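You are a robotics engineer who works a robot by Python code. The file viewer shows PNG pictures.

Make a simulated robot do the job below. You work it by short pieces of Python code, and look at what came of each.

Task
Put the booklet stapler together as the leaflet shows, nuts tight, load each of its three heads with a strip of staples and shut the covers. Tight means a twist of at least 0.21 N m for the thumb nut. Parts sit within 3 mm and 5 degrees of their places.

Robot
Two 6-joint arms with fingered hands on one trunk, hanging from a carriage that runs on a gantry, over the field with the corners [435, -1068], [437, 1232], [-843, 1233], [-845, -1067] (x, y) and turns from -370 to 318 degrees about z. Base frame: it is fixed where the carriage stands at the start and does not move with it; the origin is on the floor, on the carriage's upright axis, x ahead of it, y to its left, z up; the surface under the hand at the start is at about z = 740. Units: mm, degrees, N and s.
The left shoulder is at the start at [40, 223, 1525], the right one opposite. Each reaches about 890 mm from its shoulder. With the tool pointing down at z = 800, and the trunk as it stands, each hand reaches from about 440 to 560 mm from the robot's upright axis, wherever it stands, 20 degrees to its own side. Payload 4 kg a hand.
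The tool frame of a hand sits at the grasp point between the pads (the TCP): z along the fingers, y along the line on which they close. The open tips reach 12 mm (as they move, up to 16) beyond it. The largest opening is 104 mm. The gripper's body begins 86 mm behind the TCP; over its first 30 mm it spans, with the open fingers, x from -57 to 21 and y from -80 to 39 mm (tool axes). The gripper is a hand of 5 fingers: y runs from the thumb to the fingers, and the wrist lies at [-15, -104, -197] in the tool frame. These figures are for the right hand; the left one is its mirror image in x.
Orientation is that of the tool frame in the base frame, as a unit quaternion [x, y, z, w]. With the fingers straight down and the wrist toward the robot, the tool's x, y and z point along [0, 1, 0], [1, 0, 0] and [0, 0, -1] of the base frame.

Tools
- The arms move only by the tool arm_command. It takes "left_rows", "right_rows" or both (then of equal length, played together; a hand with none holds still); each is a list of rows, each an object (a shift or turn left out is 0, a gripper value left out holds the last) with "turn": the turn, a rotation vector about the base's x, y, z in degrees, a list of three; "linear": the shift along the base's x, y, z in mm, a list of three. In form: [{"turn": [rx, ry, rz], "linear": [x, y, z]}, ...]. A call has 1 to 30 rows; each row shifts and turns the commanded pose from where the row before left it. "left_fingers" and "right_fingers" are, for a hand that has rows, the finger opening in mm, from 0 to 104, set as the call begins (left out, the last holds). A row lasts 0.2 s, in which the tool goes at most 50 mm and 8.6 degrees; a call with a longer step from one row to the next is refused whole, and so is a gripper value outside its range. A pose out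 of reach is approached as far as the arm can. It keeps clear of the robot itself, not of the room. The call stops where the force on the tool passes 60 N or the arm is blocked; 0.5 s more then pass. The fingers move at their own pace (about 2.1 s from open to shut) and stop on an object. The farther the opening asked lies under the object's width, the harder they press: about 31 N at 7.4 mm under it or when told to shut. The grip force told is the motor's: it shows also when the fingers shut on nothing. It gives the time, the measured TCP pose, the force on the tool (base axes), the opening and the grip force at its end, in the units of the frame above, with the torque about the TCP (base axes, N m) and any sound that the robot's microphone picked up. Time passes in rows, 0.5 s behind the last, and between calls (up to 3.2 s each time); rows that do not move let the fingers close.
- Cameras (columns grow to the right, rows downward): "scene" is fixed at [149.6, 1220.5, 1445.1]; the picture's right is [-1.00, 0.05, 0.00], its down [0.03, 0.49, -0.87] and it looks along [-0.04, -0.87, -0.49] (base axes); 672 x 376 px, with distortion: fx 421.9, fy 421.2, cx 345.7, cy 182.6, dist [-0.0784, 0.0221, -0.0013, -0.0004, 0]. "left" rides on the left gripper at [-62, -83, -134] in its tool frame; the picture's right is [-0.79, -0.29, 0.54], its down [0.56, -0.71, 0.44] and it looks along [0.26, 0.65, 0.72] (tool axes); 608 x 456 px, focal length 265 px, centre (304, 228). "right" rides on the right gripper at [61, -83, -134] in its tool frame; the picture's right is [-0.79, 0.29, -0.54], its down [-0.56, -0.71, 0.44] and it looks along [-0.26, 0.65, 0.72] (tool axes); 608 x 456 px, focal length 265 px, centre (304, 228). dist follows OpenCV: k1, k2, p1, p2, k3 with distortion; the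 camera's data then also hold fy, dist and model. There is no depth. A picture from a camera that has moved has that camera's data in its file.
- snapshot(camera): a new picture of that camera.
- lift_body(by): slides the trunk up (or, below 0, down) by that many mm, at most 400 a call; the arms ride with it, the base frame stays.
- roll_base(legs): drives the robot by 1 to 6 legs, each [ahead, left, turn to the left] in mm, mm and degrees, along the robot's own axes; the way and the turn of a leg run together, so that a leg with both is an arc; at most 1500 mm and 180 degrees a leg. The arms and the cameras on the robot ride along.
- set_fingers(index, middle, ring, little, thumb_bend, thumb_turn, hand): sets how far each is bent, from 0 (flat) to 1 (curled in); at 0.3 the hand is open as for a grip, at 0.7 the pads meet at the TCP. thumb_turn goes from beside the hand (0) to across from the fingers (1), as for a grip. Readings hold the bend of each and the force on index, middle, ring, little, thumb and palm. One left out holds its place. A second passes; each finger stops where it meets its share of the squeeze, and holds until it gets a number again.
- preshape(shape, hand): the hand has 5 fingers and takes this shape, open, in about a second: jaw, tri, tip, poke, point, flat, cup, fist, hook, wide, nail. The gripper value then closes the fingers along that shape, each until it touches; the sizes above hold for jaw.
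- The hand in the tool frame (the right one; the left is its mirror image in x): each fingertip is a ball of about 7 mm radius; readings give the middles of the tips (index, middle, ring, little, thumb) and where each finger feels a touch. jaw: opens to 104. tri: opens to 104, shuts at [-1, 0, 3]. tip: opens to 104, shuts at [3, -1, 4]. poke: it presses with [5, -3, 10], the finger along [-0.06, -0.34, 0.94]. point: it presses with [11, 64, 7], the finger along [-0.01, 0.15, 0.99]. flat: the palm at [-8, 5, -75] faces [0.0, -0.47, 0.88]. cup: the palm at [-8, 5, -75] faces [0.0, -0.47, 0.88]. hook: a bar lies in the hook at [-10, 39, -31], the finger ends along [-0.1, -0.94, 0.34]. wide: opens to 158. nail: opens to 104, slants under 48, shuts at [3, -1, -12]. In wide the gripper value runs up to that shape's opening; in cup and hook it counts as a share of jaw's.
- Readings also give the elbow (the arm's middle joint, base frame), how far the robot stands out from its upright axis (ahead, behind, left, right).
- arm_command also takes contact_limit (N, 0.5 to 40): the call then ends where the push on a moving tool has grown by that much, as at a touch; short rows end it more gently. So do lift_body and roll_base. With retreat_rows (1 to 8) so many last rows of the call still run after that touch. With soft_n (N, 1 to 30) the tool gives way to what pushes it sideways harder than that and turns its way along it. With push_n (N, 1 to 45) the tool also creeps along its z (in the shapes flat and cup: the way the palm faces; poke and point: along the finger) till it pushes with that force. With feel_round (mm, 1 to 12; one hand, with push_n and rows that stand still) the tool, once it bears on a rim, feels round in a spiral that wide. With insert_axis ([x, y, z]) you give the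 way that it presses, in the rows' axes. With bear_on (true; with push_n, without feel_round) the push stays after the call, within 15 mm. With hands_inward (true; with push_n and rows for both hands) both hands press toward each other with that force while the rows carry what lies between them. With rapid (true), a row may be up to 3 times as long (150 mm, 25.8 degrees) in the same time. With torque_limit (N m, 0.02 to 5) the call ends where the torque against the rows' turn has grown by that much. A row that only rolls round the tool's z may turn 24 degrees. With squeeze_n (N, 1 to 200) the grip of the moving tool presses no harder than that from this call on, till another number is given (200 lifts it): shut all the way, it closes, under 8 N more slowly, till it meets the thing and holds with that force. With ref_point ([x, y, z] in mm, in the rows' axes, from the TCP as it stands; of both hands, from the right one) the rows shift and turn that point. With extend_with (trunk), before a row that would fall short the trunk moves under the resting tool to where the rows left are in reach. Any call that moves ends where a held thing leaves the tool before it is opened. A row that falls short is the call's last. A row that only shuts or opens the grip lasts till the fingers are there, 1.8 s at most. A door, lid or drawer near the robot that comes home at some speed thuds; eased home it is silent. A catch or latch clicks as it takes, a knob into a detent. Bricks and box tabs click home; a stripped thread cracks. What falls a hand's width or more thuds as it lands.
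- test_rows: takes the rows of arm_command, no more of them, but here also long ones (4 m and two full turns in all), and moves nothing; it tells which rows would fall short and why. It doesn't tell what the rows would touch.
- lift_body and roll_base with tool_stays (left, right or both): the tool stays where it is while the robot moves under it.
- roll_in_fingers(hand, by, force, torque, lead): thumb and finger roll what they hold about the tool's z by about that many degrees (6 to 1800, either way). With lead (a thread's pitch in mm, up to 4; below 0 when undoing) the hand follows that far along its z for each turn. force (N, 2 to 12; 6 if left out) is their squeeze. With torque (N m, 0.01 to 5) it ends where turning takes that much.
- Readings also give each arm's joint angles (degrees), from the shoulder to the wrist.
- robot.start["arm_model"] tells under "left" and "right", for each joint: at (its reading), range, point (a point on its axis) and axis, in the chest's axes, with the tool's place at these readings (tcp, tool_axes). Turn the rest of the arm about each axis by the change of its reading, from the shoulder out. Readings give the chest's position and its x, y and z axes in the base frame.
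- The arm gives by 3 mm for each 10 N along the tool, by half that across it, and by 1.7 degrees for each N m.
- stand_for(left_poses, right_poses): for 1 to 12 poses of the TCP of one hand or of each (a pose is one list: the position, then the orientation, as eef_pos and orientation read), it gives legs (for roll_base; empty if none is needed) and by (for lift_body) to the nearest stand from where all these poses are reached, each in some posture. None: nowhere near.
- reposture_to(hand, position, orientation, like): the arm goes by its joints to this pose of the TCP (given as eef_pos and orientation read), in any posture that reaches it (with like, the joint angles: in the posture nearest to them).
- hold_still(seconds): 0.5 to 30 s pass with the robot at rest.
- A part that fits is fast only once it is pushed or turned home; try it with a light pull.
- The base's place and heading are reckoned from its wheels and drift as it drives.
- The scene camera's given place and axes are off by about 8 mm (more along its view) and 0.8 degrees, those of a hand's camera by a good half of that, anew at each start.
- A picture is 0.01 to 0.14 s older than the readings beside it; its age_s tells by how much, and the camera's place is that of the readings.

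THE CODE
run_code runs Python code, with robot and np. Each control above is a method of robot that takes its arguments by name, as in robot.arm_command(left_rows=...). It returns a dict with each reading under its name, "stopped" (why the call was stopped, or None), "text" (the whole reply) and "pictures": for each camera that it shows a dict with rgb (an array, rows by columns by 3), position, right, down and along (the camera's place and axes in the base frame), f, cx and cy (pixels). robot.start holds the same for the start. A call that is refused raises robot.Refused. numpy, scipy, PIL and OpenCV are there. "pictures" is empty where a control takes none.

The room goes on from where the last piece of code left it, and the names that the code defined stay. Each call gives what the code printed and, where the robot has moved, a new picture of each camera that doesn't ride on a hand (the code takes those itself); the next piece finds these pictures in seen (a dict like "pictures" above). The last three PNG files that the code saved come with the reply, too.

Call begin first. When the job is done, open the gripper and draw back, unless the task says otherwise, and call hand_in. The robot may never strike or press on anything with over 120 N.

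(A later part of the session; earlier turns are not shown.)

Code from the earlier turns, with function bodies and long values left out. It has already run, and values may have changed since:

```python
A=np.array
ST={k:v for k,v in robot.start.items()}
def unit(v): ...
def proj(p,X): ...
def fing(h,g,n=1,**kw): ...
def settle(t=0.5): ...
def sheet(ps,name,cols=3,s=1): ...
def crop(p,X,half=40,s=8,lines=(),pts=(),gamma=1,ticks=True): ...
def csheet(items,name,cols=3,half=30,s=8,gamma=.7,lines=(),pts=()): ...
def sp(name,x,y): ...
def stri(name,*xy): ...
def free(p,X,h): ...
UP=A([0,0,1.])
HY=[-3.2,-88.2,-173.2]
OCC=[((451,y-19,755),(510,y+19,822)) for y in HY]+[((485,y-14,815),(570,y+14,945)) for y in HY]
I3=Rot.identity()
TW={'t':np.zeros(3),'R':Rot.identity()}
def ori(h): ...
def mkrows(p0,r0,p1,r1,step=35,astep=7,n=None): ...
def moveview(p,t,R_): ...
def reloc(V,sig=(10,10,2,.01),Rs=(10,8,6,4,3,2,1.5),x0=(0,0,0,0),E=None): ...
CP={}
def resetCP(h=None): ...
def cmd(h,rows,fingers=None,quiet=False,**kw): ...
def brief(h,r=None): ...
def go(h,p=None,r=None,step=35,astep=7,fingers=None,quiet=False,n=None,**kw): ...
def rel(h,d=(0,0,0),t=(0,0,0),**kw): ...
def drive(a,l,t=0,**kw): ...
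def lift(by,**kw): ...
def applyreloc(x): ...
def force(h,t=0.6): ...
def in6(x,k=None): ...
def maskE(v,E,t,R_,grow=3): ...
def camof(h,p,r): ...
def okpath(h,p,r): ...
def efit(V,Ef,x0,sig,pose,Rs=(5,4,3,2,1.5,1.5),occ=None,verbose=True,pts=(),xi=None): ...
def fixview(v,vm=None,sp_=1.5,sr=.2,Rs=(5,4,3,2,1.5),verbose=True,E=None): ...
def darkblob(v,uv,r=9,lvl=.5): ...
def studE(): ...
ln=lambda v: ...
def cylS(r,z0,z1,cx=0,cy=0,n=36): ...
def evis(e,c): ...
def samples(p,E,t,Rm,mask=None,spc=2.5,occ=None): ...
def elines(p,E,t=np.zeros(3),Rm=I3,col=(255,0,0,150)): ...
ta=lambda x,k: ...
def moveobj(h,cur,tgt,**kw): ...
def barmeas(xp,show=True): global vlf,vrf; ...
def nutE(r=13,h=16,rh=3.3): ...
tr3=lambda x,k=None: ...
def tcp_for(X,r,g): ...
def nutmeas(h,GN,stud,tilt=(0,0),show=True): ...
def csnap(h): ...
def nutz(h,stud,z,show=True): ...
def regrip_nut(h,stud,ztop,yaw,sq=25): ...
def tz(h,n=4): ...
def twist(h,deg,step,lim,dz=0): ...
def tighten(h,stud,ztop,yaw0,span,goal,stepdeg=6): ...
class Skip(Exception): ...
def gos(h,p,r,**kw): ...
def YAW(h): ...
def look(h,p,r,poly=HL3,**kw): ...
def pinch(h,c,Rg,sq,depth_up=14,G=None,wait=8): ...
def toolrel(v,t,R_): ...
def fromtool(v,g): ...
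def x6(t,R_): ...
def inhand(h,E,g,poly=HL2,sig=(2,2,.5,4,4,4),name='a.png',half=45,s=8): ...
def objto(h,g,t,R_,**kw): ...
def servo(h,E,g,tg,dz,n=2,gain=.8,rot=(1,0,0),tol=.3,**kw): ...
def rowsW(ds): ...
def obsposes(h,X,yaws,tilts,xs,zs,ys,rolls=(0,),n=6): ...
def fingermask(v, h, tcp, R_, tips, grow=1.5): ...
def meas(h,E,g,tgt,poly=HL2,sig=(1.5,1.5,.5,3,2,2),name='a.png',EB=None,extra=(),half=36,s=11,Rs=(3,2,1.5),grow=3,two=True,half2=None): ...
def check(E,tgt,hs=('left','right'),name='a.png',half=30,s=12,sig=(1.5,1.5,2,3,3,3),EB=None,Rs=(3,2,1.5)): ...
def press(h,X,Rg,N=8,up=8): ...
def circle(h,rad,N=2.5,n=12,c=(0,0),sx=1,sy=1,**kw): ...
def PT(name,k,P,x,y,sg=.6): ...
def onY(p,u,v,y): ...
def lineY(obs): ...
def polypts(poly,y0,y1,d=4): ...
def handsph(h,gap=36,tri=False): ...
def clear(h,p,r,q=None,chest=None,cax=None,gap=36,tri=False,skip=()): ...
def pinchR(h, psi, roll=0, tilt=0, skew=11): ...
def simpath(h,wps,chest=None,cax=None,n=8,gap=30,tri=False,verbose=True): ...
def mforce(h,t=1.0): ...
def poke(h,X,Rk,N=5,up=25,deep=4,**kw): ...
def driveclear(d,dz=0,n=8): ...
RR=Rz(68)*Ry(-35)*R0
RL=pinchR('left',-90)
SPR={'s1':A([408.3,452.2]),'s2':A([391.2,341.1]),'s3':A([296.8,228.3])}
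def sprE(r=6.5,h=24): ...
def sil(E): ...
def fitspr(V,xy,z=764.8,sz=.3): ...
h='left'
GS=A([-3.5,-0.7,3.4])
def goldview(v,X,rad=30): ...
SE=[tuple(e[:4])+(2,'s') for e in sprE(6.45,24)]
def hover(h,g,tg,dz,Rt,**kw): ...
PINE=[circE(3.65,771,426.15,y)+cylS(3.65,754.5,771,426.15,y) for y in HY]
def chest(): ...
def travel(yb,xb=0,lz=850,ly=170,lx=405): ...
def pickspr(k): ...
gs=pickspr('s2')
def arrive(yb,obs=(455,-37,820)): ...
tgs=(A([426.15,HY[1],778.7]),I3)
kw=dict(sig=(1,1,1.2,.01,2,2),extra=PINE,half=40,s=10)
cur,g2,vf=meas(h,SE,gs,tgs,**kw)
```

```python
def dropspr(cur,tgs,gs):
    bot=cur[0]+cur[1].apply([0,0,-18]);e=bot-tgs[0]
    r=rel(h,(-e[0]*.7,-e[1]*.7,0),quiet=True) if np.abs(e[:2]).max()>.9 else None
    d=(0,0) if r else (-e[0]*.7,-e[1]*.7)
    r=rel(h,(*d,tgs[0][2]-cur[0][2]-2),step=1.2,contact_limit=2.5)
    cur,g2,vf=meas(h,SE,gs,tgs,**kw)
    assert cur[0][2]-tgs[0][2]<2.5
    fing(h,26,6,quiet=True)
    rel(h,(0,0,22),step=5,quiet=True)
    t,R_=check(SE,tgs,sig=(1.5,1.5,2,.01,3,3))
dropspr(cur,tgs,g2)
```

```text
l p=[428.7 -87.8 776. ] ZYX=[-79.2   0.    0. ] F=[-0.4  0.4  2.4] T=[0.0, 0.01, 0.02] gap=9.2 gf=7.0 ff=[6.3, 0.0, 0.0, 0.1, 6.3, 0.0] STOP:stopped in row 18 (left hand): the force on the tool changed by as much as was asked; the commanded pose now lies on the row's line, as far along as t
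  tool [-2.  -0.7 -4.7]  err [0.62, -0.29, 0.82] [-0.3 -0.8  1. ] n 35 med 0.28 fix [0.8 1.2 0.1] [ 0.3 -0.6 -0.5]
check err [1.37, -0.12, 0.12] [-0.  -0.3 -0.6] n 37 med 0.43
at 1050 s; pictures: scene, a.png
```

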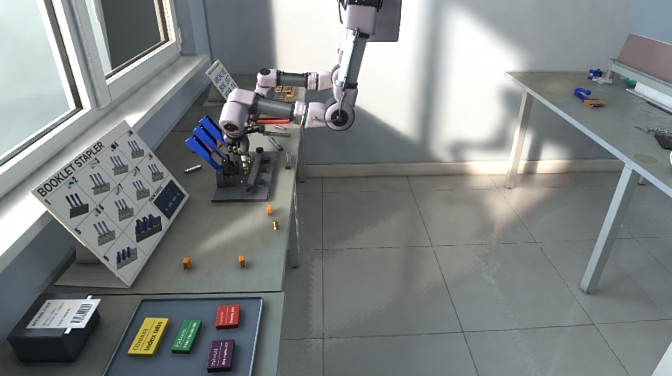

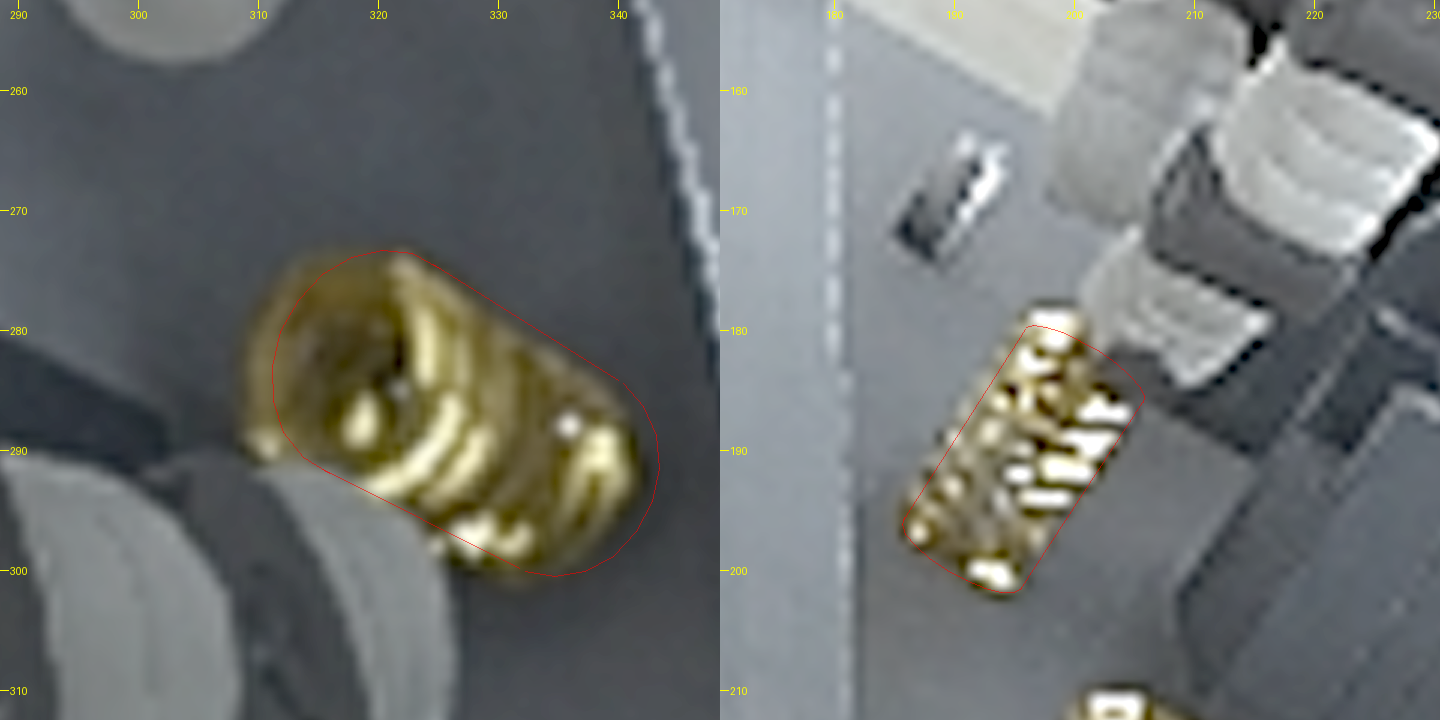

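```python
travel(40,xb=-90)
gs=pickspr('s3')
```

```text
{'left': {'covers': 55, 'forks': 64, 'leaf': 218, 'wall': 352, 'nuts': 59, 'plate': 71, 'table': 110}, 'right': {'covers': 114, 'forks': 100, 'leaf': 294, 'wall': 361, 'nuts': 73, 'plate': 89, 'table': 122}}
base [-88.5, 38.7, -0.6] [-87.9, 42.6, 1326.3] None L [317.8 213.4 849.5] R [322.4 -13.4 872.9]
fit [297.08, 228.23, 765.8] sd [0.3, 0.28, 0.2] n 20 / 24 med 0.17
l p=[298.9 227.  760.4] ZYX=[-79.1   0.    0. ] F=[ 0.4  0.  -0.8] T=[0.02, 0.0, 0.0] gap=9.2 gf=6.9 ff=[6.7, 0.0, 0.0, 0.1, 6.8, 0.1]
fit [298.24, 227.95, 789.69, -0.09, -1.12, 0.53] sd [0.48, 0.5, 0.83, 0.01, 1.28, 1.49] n 24 / 27 med 0.06
in tool [-3.6 -0.2 -4.1]
[-0.1 -1.1  0.5]
at 1066 s; pictures: scene, b.png, a.png
```

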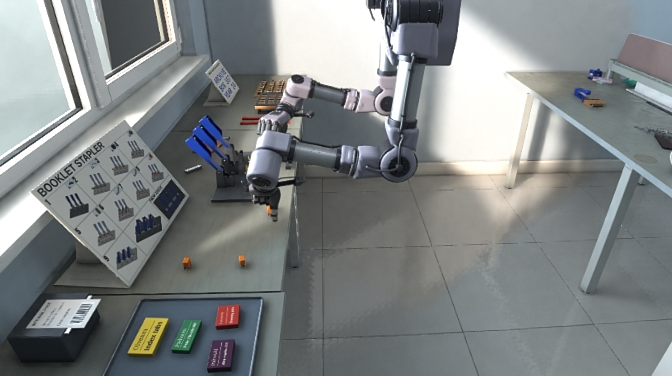

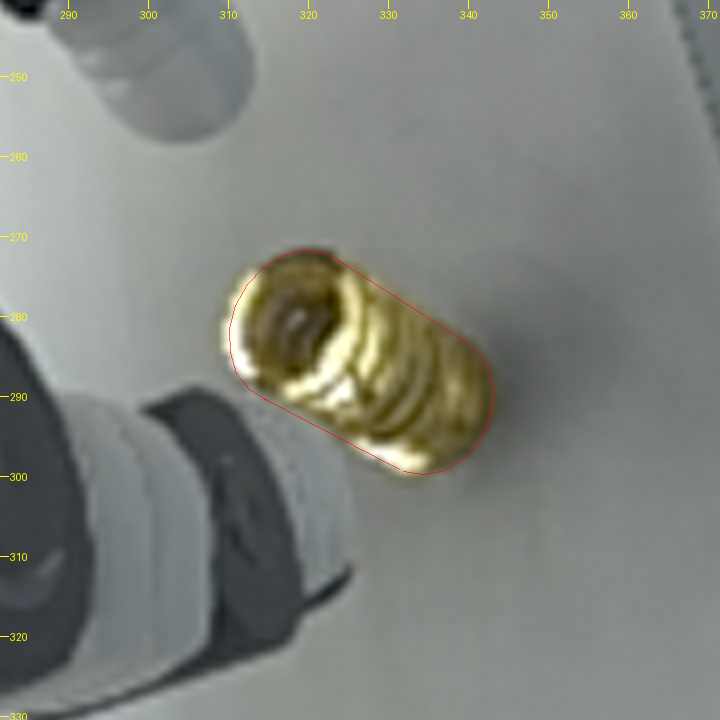

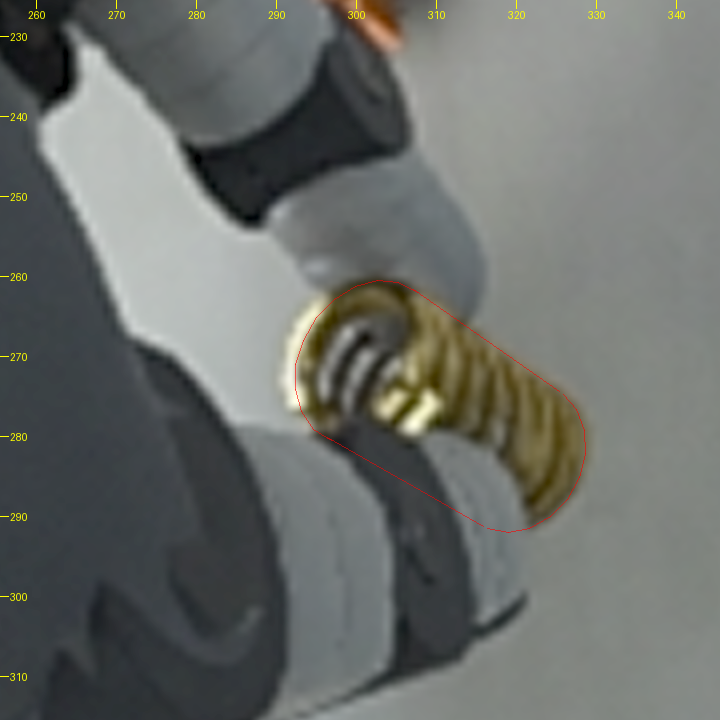

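```python
arrive(-205,obs=(445,-37,828))
tgs=(A([426.15,HY[0],778.7]),I3)
hover(h,gs,tgs,40,RL,step=15,quiet=True);hover(h,gs,tgs,24,RL,step=8,quiet=True)
cur,g2,vf=servo(h,SE,gs,tgs,20,n=4,gain=.7,rot=(0,0,0),tol=.7,**kw)
cur,g2,vf=meas(h,SE,gs,tgs,**kw)
```

```text
{'left': {'covers': 60, 'forks': 63, 'leaf': 203, 'wall': 351, 'nuts': 57, 'plate': 72, 'table': 110}, 'right': {'covers': 101, 'forks': 89, 'leaf': 289, 'wall': 360, 'nuts': 72, 'plate': 88, 'table': 122}}
base [-2.9, -209.0, -0.5] [-3.9, -208.6, 1325.7] None L [402.  -36.8 848.9] R [ 407.8 -262.9  876.2]
fit [0.35, 0.86, -0.01, -0.0] sd [0.05, 0.07, 0.03, 0.01] n 741 / 786 med 0.25
TW [-0.7  0.5  0.6] -0.06
[ 445.  -246.3  828. ] [  0.5  -3.5   0.   96.1  65.1 -72.1 -76.7] e 0 margin 19 q2 -4 q6 72 jump 2 clear 42.0
  tool [-4.2 -0.8 -5.5]  err [-0.12, -0.31, 23.99] [-0.1 -1.5  0.5] n 37 med 0.29 fix [0.7 0.9 1.7] [ 1.  -0.4 -1.3]
  tool [-4.1 -0.7 -5.4]  err [-0.06, -0.37, 20.19] [-0.1 -1.6  0.5] n 36 med 0.26 fix [1.  0.4 0. ] [ 1.  -0.3 -1.3]
  tool [-4.5 -1.1 -5.7]  err [-0.47, 0.04, 20.59] [-0.1 -0.5  1. ] n 38 med 0.3 fix [ 1.   0.3 -0.1] [ 1.  -0.5 -1.3]
at 1076 s; pictures: scene, a.png
```

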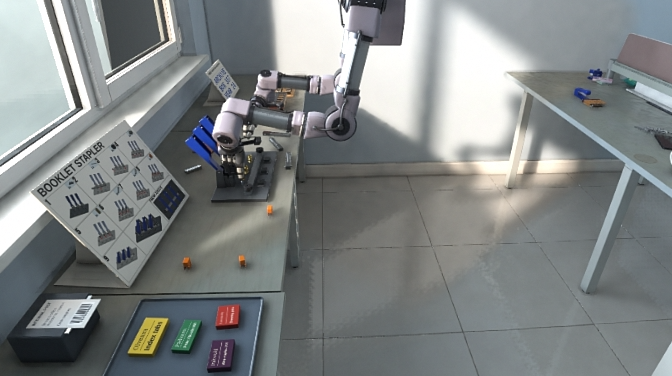

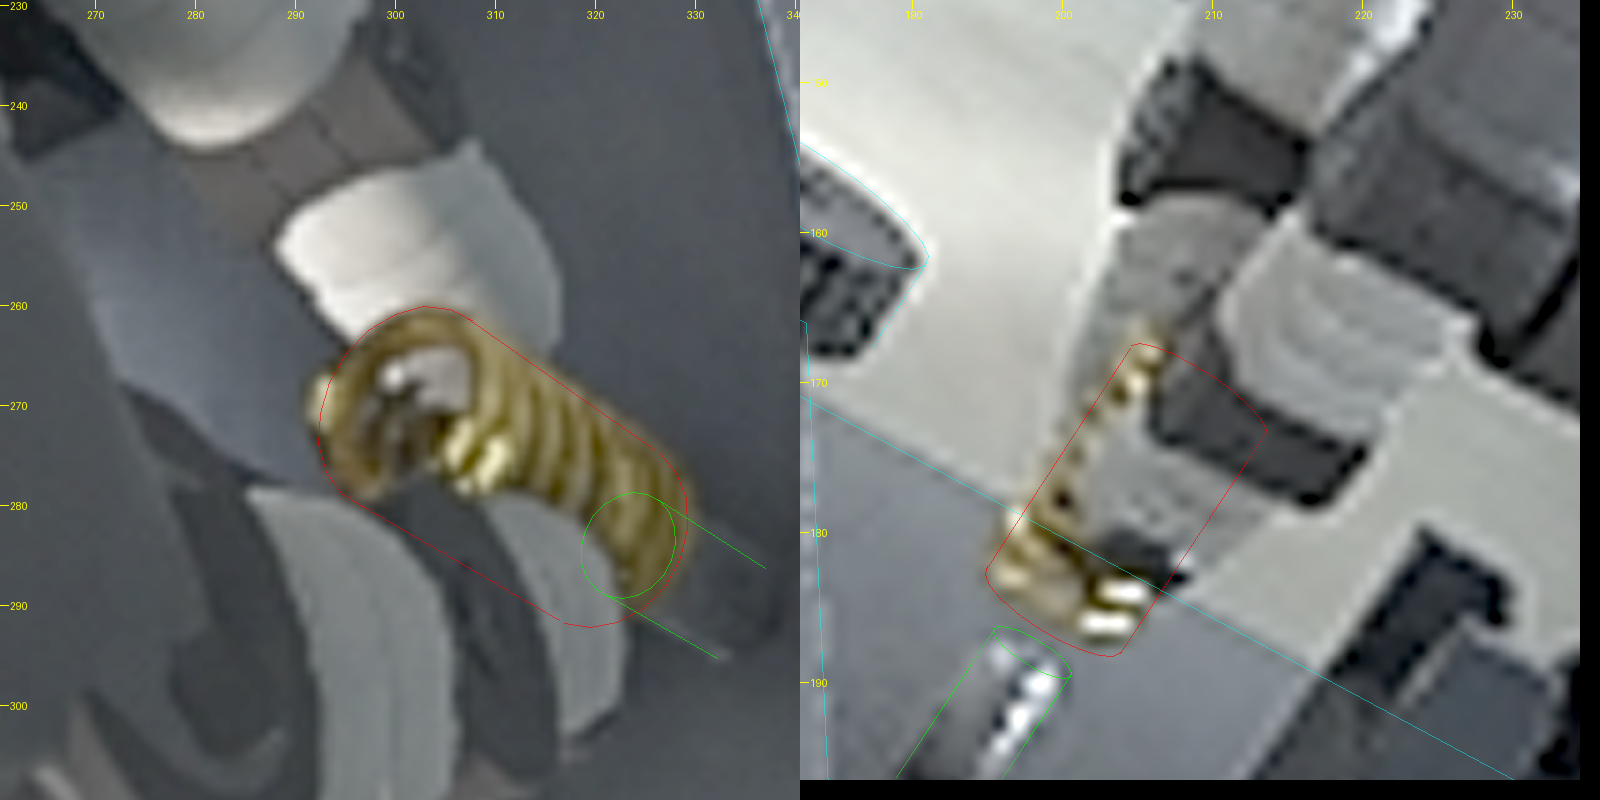

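```python
dropspr(cur,tgs,g2)
```

```text
l p=[430.5  -3.6 773.7] ZYX=[-79.   -0.1  -0. ] F=[ 0.3 -1.6  1. ] T=[0.01, 0.0, 0.01] gap=9.8 gf=6.8 ff=[7.6, 0.0, 0.0, 0.0, 5.9, 0.0] STOP:stopped in row 19 (left hand): the force on the tool changed by as much as was asked; the commanded pose now lies on the row's line, as far along as t
  tool [-4.2 -0.8 -5.8]  err [-0.25, 0.48, 0.45] [-0.1 -1.  -0.4] n 37 med 0.33 fix [ 0.7 -0.7  0.3] [ 1.  -0.4 -1.4]
check err [-0.15, 0.51, 0.79] [ 0.  -1.2 -0.3] n 45 med 0.25
at 1086 s; pictures: scene, a.png
```

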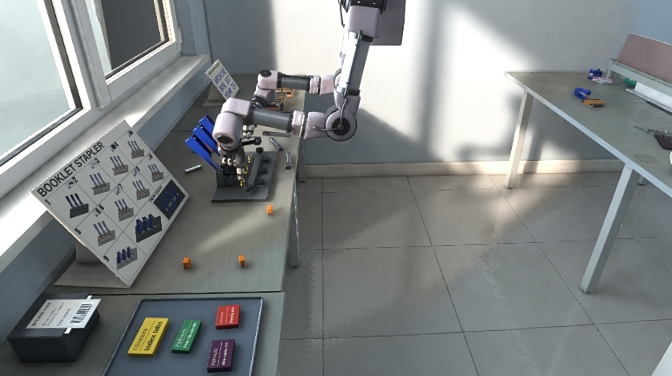

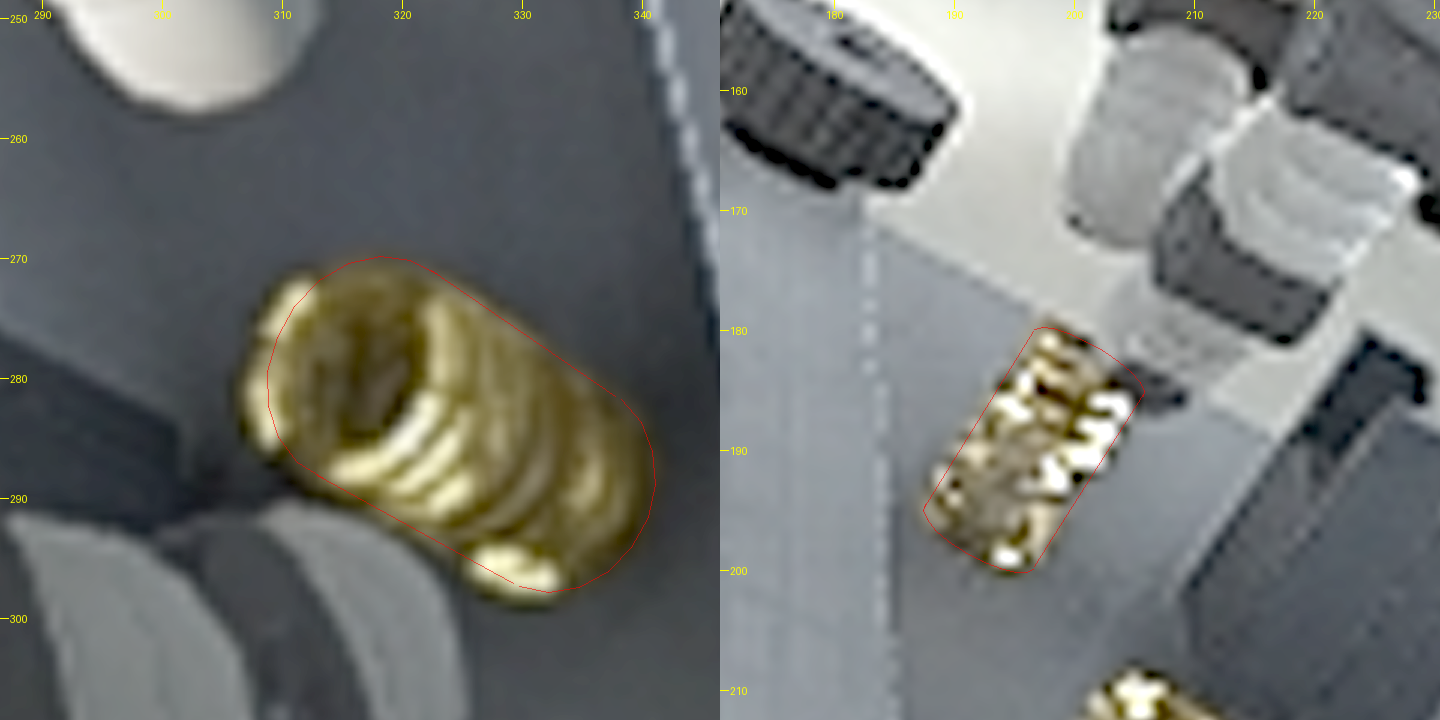

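```python
for y in HY: OCC.append(((421,y-5,755),(431,y+5,778.5)))
rel(h,(0,0,25),step=10,quiet=True)
fing(h,10,3,quiet=True)
VF=[]
cands=[((440,-45,822),pinchR('left',-90)),((445,-45,815),pinchR('left',-90,25)),((445,-45,815),pinchR('left',-60,15)),((440,30,812),pinchR('left',-90,10,25)),((440,-45,820),pinchR('left',-110,10,-10))]
for p,r in cands:
    c=camof(h,A(p),r);print(c['position'],[ (free(c,A([466,y,790]),h),np.round(proj(c,A([466,y,790])))) for y in HY[:2]])
    w=simpath(h,[(A(p,float),r)],gap=12)
```

```text
[363.3  24.6 956. ] [(True, array([306., 370.])), (False, array([292., 258.]))]
[440. -45. 822.] [  8.7  -0.2   0.   98.9  36.3 -97.4 -70.4] e 0 margin 18 q2 0 q6 96 jump 1 clear 15.0
[318.9  24.6 904. ] [(True, array([329., 364.])), (False, array([309., 250.]))]
[445. -45. 815.] [ -4.6  -0.2   0.  109.1  37.3 -74.9 -87.3] e 0 margin 21 q2 0 q6 75 jump 3 clear 11.0
[316.  -39.1 924.6] [(True, array([298., 346.])), (False, array([322., 231.]))]
[445. -45. 815.] [ -5.7 -10.9   0.  109.5  13.3 -68.8 -59.1] e 0 margin 12 q2 -11 q6 69 jump 4 clear 9.0
[338.3  36.5 947.3] [(False, array([280., 248.])), (False, array([247., 155.]))]
[440.  30. 812.] [  3.5  -5.8   0.  102.8   5.7 -89.7 -80.8] e 0 margin 17 q2 -6 q6 90 jump 5 clear 9.0
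[380.9  74.3 924.7] [(True, array([330., 382.])), (False, array([294., 284.]))]
[440. -45. 820.] [ 11.3   7.2   0.   92.1  57.5 -99.8 -91.3] e 0 margin 15 q2 7 q6 96 jump 3 clear 14.0
at 1088 s; pictures: scene
```

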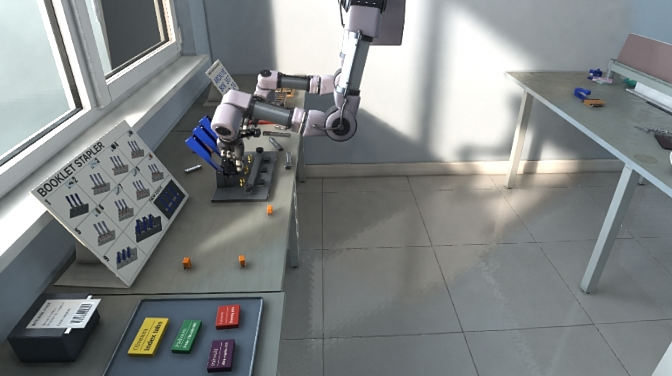

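```python
rel(h,(-5,0,15),quiet=True)
cands=[((436,-45,826),pinchR('left',-90)),((440,-45,822),pinchR('left',-90,25)),((436,-45,825),pinchR('left',-110,10,-10)),((430,-30,820),pinchR('left',-100,20,-25))]
for p,r in cands:
    w=simpath(h,[(A(p,float),r)],gap=12)
    if w[:,5].min()<10 or w[:,0].max()>1: continue
    v=look(h,p,r,step=15,astep=5)
    VF.append(fixview(v,Rs=(4,3,2,1.5)))
VF.append(fixview(csnap('right'),Rs=(4,3,2,1.5)))
csheet([(v,A([470,-3.2,790])) for v in VF[:-1]]+[(VF[-1],A([470,-173,790]))],'a.png',3,half=65,s=5,gamma=.55)
```

```text
[436. -45. 826.] [  8.1  -0.2   0.  100.4  36.4 -98.1 -69.9] e 0 margin 17 q2 0 q6 98 jump 1 clear 20.0
fix left [0.29, -0.24, -0.33, -0.08, -0.13, 0.1] at mid [ 0.9 -0.4 -0.1] n 388 med 0.33
[440. -45. 822.] [ -5.3  -0.3   0.  111.1  37.1 -75.9 -86.6] e 0 margin 19 q2 0 q6 76 jump 3 clear 19.0
fix left [-0.11, 0.07, -0.99, -0.02, -0.26, -0.01] at mid [ 0.5 -0.  -0.6] n 448 med 0.24
[436. -45. 825.] [  10.6    7.5    0.    93.9   57.9 -100.3  -90.2] e 0 margin 15 q2 1 q6 79 jump 3 clear 20.0
fix left [1.1, 0.13, -1.07, -0.07, 0.06, -0.17] at mid [ 0.4 -0.1 -0.9] n 369 med 0.45
[430. -30. 820.] [  4.8  18.4   0.   90.2  83.7 -85.1 -98.8] e 0 margin 17 q2 9 q6 85 jump 3 clear 17.0
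fix left [-0.3, 0.84, -0.44, -0.02, -0.2, 0.07] at mid [ 0.4  0.9 -0.2] n 348 med 0.28
fix right [1.13, -1.75, -0.88, 0.05, 0.05, 0.03] at mid [ 0.9 -1.6 -0.7] n 403 med 0.22
at 1097 s; pictures: scene, a.png
```

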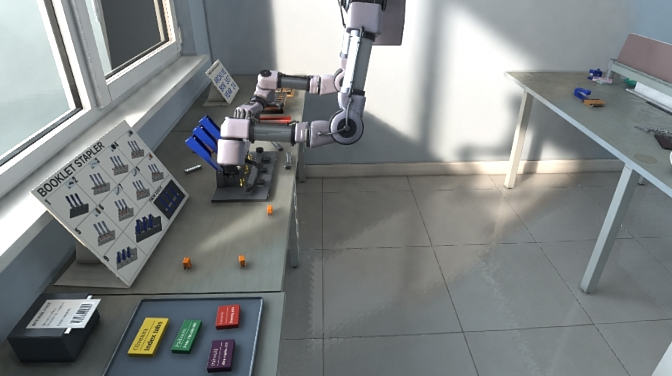

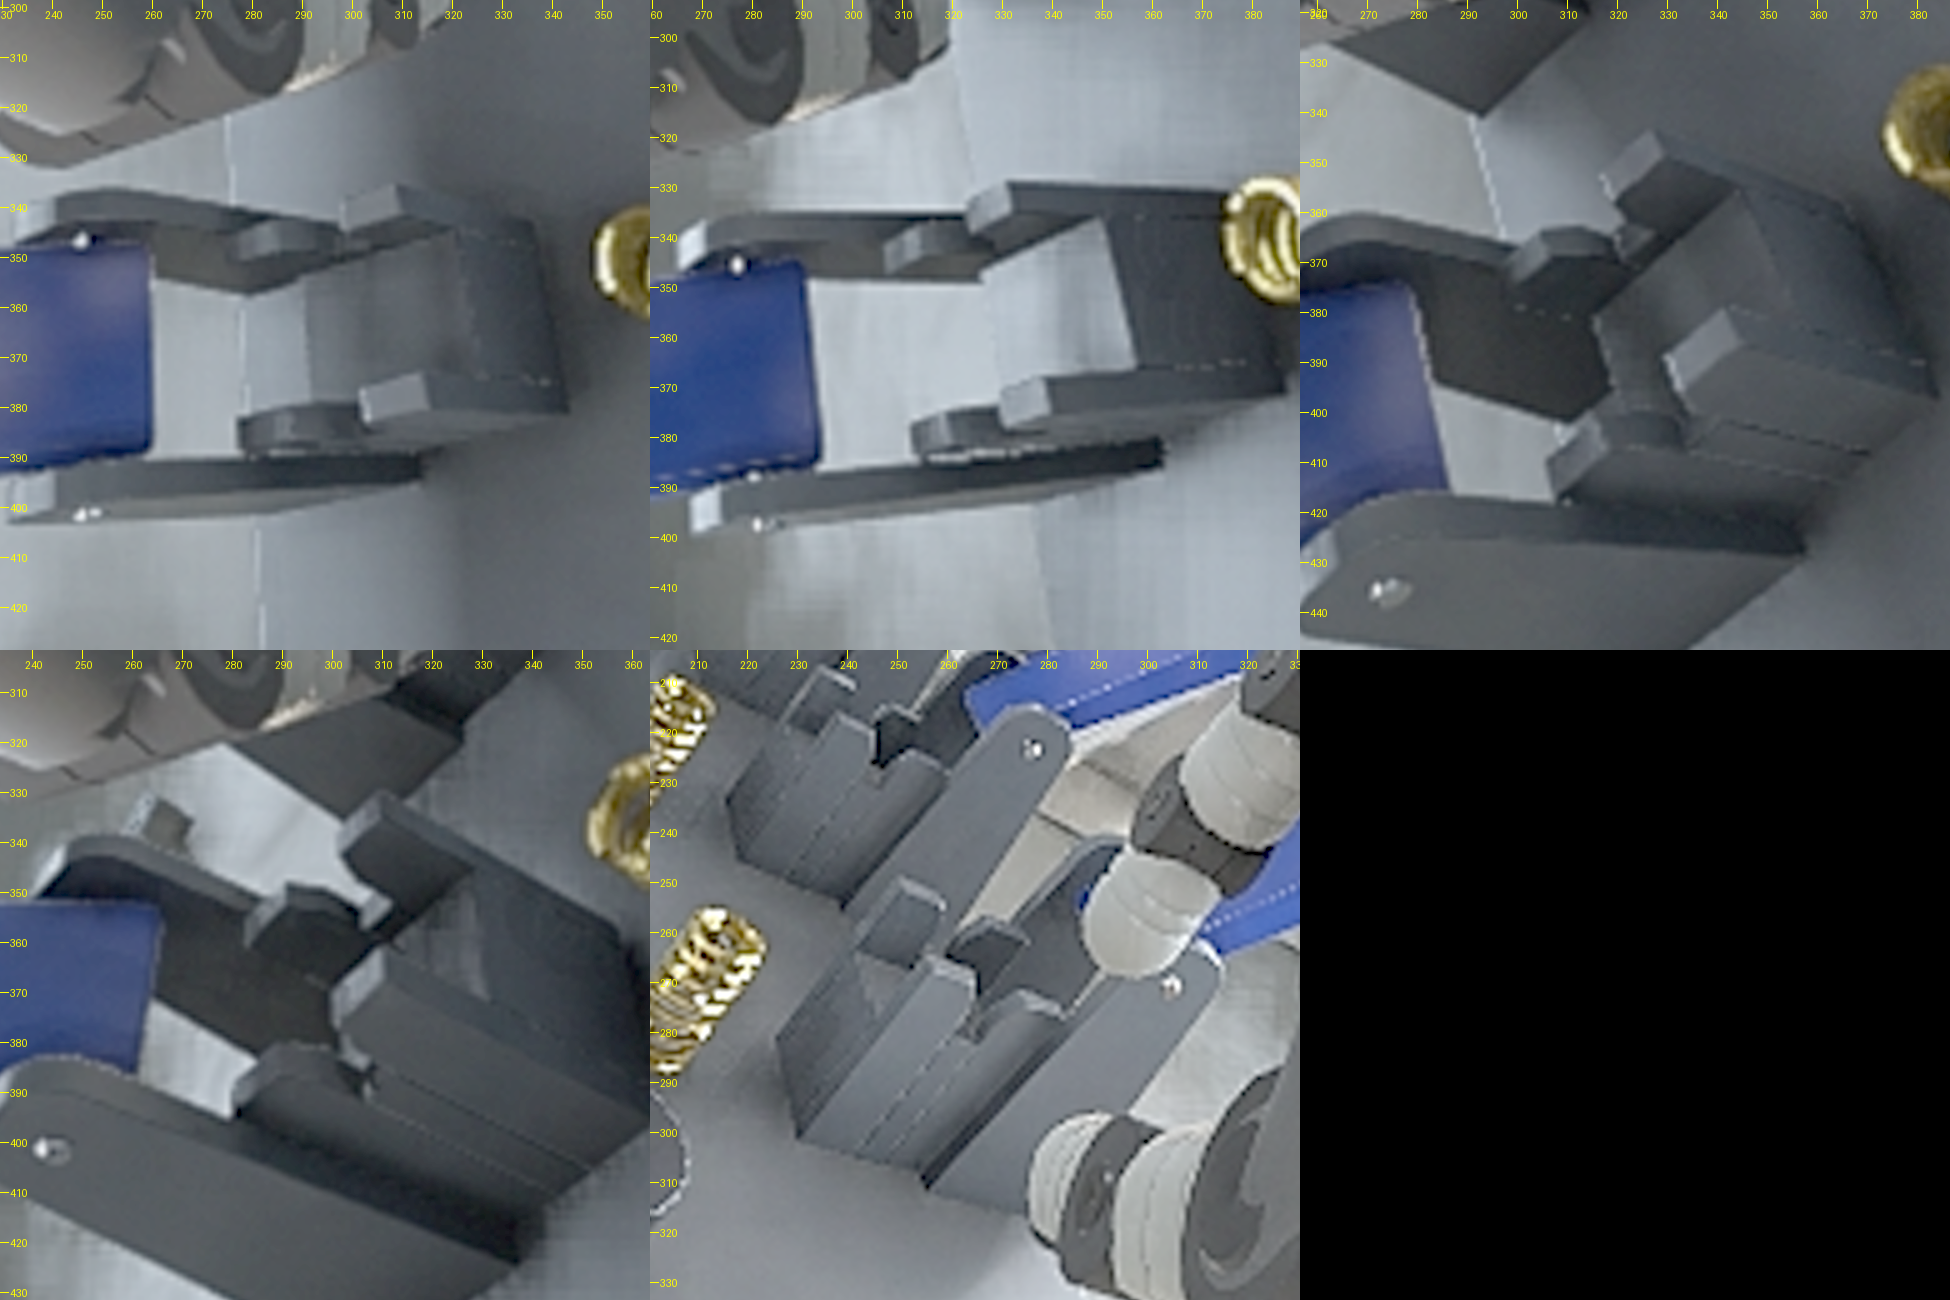

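```python
n='a.png'
print('near cheek front-top');stri(n,(358,390),(998,392),(1665,358),(330,985));stri(n,(427,370),(1045,376),(1725,310),(372,948));stri(n,(432,408),(1050,412),(1742,345),(387,980));stri(n,(362,425),(1003,430),(1680,398),(345,1020))
print('far cheek');stri(n,(340,201),(965,203),(1600,175));stri(n,(398,183),(1008,181),(1655,130));stri(n,(403,213),(1013,210),(1667,160));stri(n,(344,233),(970,232),(1612,207))
print('near rear');stri(n,(237,417),(910,427),(1545,455),(232,1075));stri(n,(240,450),(915,462),(1555,498),(237,1113))
print('saddle');stri(n,(1102,218),(1735,193),(472,868));stri(n,(305,268),(980,272),(1595,315))
print('foot');stri(n,(570,412),(1286,393),(1940,397))
for q in [(1097,1135),(1162,1168),(1188,1145),(975,1043),(960,1035),(933,955),(975,975),(1025,992),(1062,1010),(980,1018),(866,1152),(885,1160)]:
    p,u,v=sp(n,*q);print(q,onY(p,u,v,HY[2]-13.5))
```

```text
near cheek front-top
[462.1   5.7 795.6] [0.3 0.6 0.6 0.7]
[452.8   5.9 795.6] [0.7 0.6 0.6 0.8]
[452.9   9.6 794.8] [0.3 0.2 0.5 0.3]
[462.6   9.5 794.4] [0.5 0.4 0.7 1.5]
far cheek
[462.8 -17.2 794.6] [0.3 0.3 0.4]
[453.4 -17.2 794.2] [0.3 0.2 0.2]
[453.7 -13.4 793.9] [0.4 0.2 0.3]
[463.1 -13.3 794.1] [0.3 0.1 0.3]
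near rear
[481.5   5.7 795.7] [0.2 0.7 0.5 0.5]
[482.4   9.5 794.6] [0.3 0.7 0.7 0.8]
saddle
[453.6 -12.9 779.9] [0.6 0.9 0.8]
[480.4 -13.2 779.7] [1.1 0.5 0.6]
foot
[453.6   9.2 753.6] [0.2 0.  0.2]
(1097, 1135) [ 506.4 -186.7  774.8]
(1162, 1168) [ 526.7 -186.7  772. ]
(1188, 1145) [ 528.  -186.7  779.1]
(975, 1043) [ 468.8 -186.7  785.3]
(960, 1035) [ 465.1 -186.7  785.8]
(933, 955) [ 450.4 -186.7  798.4]
(975, 975) [ 459.6 -186.7  797.7]
(1025, 992) [ 470.3 -186.7  798.1]
(1062, 1010) [ 479.4 -186.7  797.4]
(980, 1018) [ 466.2 -186.7  790.3]
(866, 1152) [ 465.1 -186.7  757. ]
(885, 1160) [ 469.5 -186.7  756.4]
at 1097 s; pictures: none, as the robot has not moved
```

```python
def prism(P,y0,y1,closed=False,skip=()):
    # P: outline in x-z, running clockwise seen from -y (left to right over the top); edges of both faces and across
    P=A(P,float);E=[];n=len(P);N=[]
    for i in range(n if closed else n-1):
        d=unit(P[(i+1)%n]-P[i]);N.append(A([-d[1],0,d[0]]))
        if i in skip: continue
        for y,ny in((y0,-1),(y1,1)):
            E.append((A([P[i][0],y,P[i][1]]),A([P[(i+1)%n][0],y,P[(i+1)%n][1]]),A([0,ny,0.]),N[-1]))
    for i in range(0 if closed else 1,len(N)):
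        E.append((A([P[i][0],y0,P[i][1]]),A([P[i][0],y1,P[i][1]]),N[i-1],N[i]))
    return E
def forkE(x,ys=HY):
    x0,x1,zt,yi,yo,xs,ws,zb,zv,wv,zs,dy=x[:12];E=[]
    P=[(x0,zs+1),(x0,zt),(xs-wv,zt),(xs-ws,zv),(xs-ws,zb),(xs+ws,zb),(xs+ws,zv),(xs+wv,zt),(x1,zt),(x1,zs+1)]
    for y in ys:
        y=y+dy
        E+=prism(P,y-yo,y-yi)+prism(P,y+yi,y+yo)
        E+=[(A([x0,y-yi,zs]),A([x0,y+yi,zs]),UP,A([-1.,0,0])),(A([x1,y-yi,zs]),A([x1,y+yi,zs]),UP,A([1.,0,0]))]
        for s in(-1,1):
            E.append((A([x0,y+s*yo,754.6]),A([x0,y+s*yo,zs]),A([-1.,0,0]),A([0,s,0.])))
            E.append((A([x0,y+s*yo,754.6]),A([x1,y+s*yo,754.6]),-UP,A([0,s,0.])))
        E.append((A([x0,y-yo,754.6]),A([x0,y+yo,754.6]),-UP,A([-1.,0,0])))
    return E
OF=[]
for y in HY:
    OF+=[((454,y-12.5,755),(481,y+12,779)),((454,y-13,755),(462,y-10.5,794)),((454,y+9.5,755),(462,y+12,794)),((473,y-13,755),(481,y-10.5,794)),((473,y+9.5,755),(481,y+12,794)),((480,y-19,755),(505,y-15.5,818)),((480,y+14.5,755),(505,y+18,818))]
OF+=[o for o in OCC if o[0][0]<450 or o[0][2]>800]
xf0=[453.2,482,794.7,9.5,13.3,467.6,2.2,783.5,789,5,779.7,-.5]
xf=efit(VF,forkE,xf0,[1]*12,lambda x,k:(np.zeros(3),I3),Rs=(2.5,2,1.5,1.5),occ=OF)
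FE=forkE(xf)
def vlines(p,E,t=np.zeros(3),Rm=I3,occ=None):
    P,D,I=samples(p,E,t,Rm,occ=occ);return list(Rm.apply(P)+t)
sheet([crop(v,A([470,yy,786]),55,6,elines(v,FE,col=(255,0,0,110)),gamma=.55) for v,yy in zip(VF,[-3.2]*4+[-173])],'a.png',3)
```

```text
fit [452.33, 481.14, 795.63, 9.31, 13.23, 466.97, 3.08, 784.66, 788.94, 5.38, 780.35, -0.18] sd [0.08, 0.19, 0.09, 0.07, 0.06, 0.11, 0.15, 0.18, 0.34, 0.16, 0.18, 0.05] n 1081 / 1399 med 0.26
at 1097 s; pictures: a.png
```

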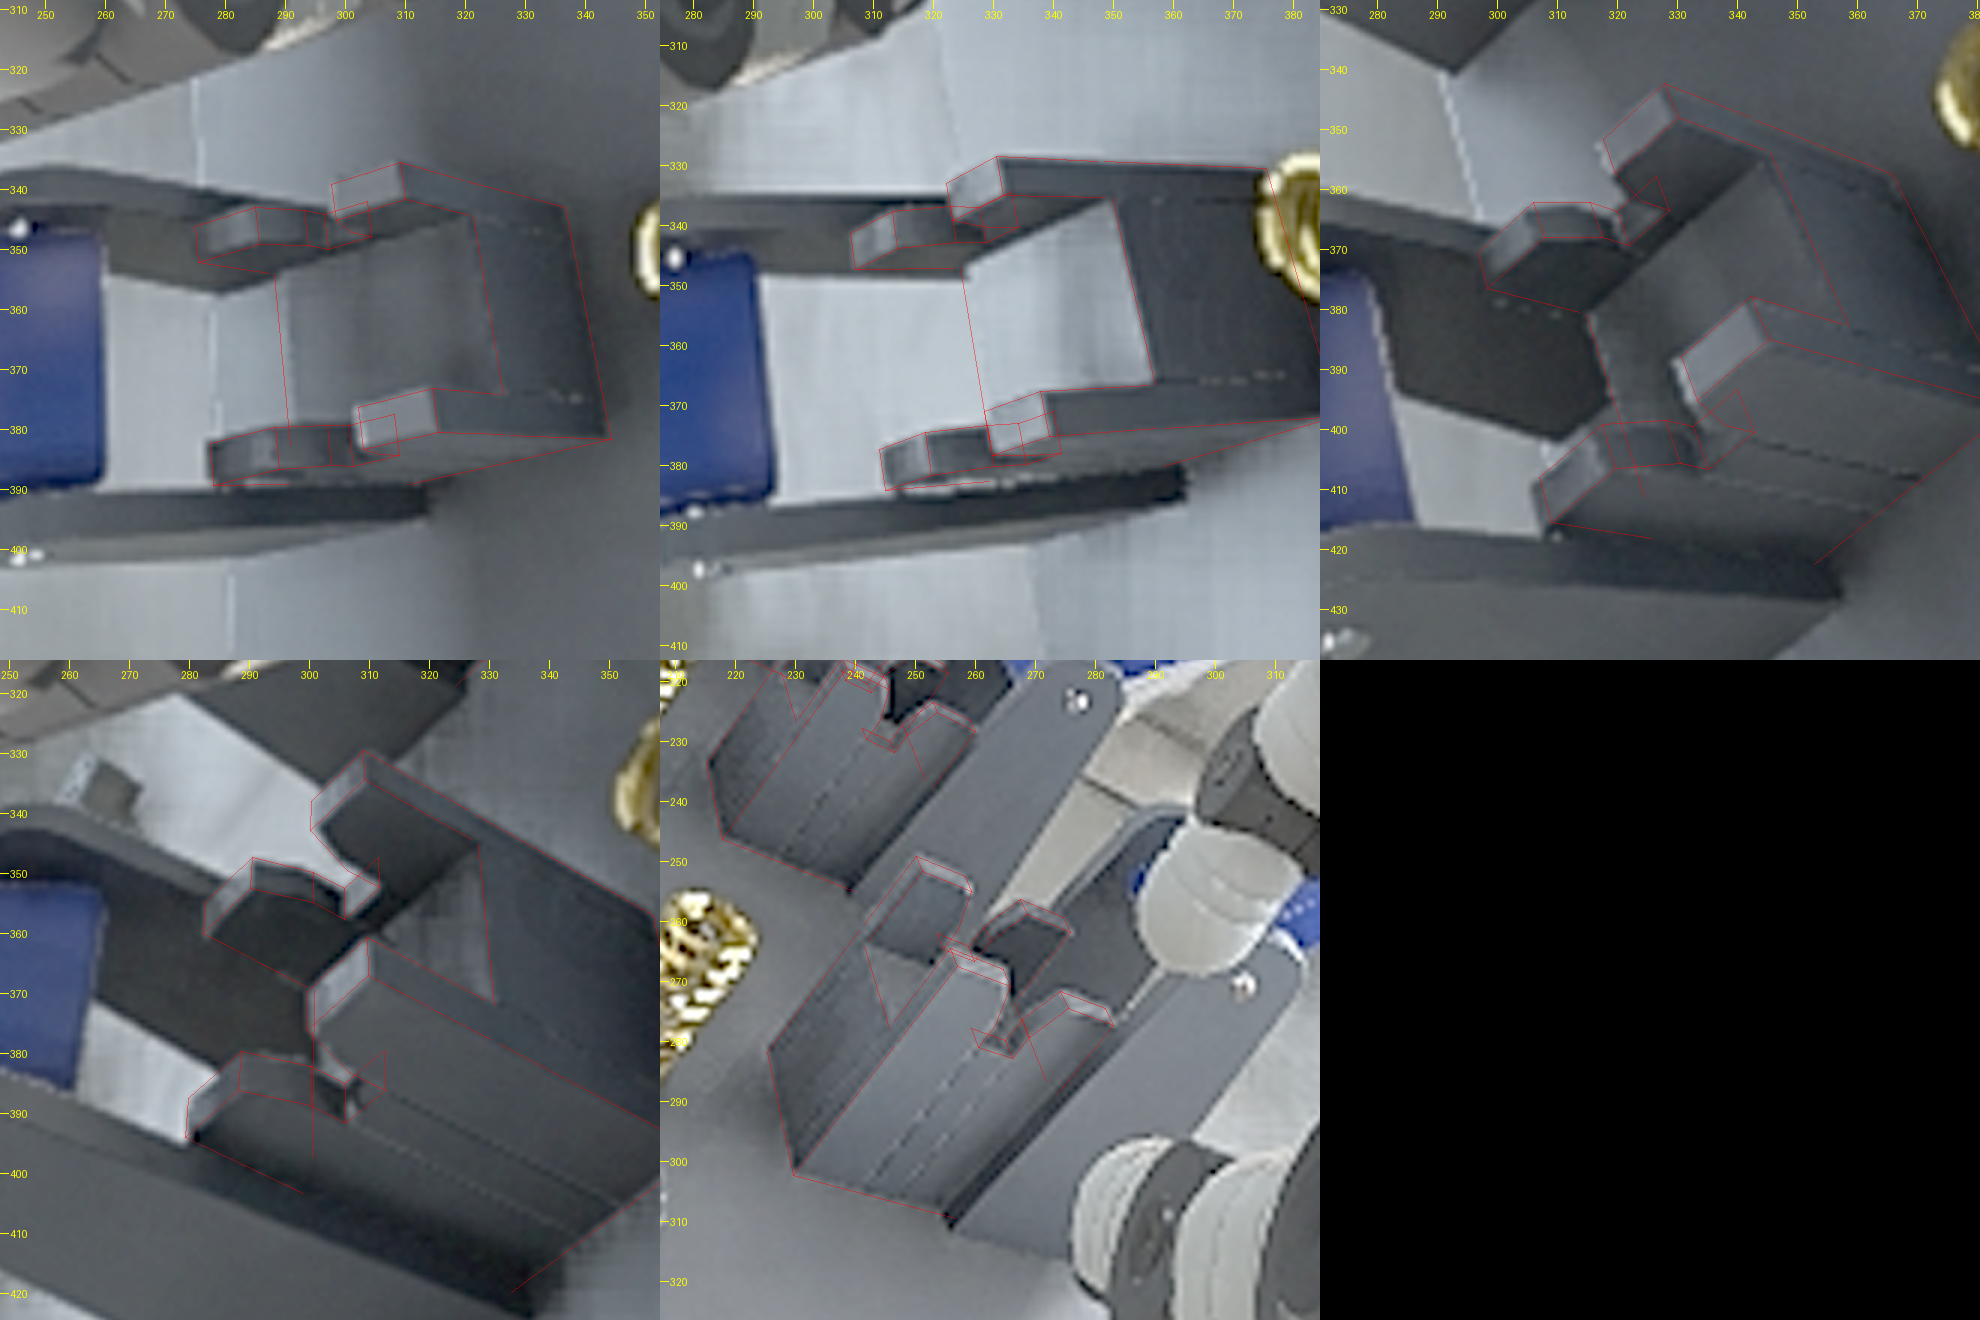

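```python
FE=forkE([452.33,481.2,795.6,9.4,13.23,466.85,2.5,784.7,789,5.3,780.3,-.18])
gos(h,(420,-40,850),RL,step=15,quiet=True)
travel(-470,xb=-110)
VM=[]
for p,r in [((300,-215,812),pinchR('left',-90)),((290,-170,805),pinchR('left',-45)),((300,-150,800),pinchR('left',-10,0,0)),((300,-185,800),pinchR('left',-10,0,25))]:
    c=camof(h,A(p),r);print(c['position'],[ (free(c,A([290,y,750]),h),np.round(proj(c,A([290,y,750])))) for y in (-245,-125)])
    w=simpath(h,[(A(p,float),r)],gap=12)
    if w[:,5].min()<10 or w[:,0].max()>1 or w[:,2].min()<-10.5: continue
    v=look(h,p,r,step=20,astep=6)
    VM.append(v)
sheet(VM,'a.png',2,1.5)
```

```text
{'left': {'covers': 62, 'forks': 65, 'leaf': 209, 'wall': 354, 'nuts': 75, 'plate': 72, 'table': 110}, 'right': {'covers': 111, 'forks': 104, 'leaf': 357, 'wall': 363, 'nuts': 80, 'plate': 94, 'table': 123}}
base [-108.2, -471.8, -0.4] [-108.9, -468.4, 1325.1] None L [ 296.  -298.1  849.5] R [ 300.8 -524.   875.8]
[ 223.3 -145.4  946. ] [(True, array([349., 268.])), (False, array([397., 452.]))]
[ 300. -215.  812.] [  2.1  16.8   0.  102.6  52.9 -92.5 -69.5] e 0 margin 14 q2 3 q6 92 jump 2 clear 61.0
[ 186.5 -175.   939. ] [(True, array([386., 221.])), (True, array([314., 358.]))]
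[ 290. -170.  805.] [-12.6  20.5   0.  112.2  37.1 -65.1 -28.5] e 0 margin 26 q2 18 q6 65 jump 6 clear 55.0
[ 218.1 -213.4  934. ] [(True, array([468., 246.])), (False, array([317., 330.]))]
[ 300. -150.  800.] [-13.9  10.6   0.  110.4   6.8 -59.4   5.9] e 0 margin 32 q2 11 q6 59 jump 4 clear 41.0
[ 280.3 -259.4  950.9] [(True, array([405., 245.])), (False, array([282., 321.]))]
[ 300. -185.  800.] [  2.8  -0.4   0.   99.4  -5.  -89.7  -0.7] e 0 margin 23 q2 0 q6 64 jump 5 clear 36.0
at 1111 s; pictures: scene, a.png
```

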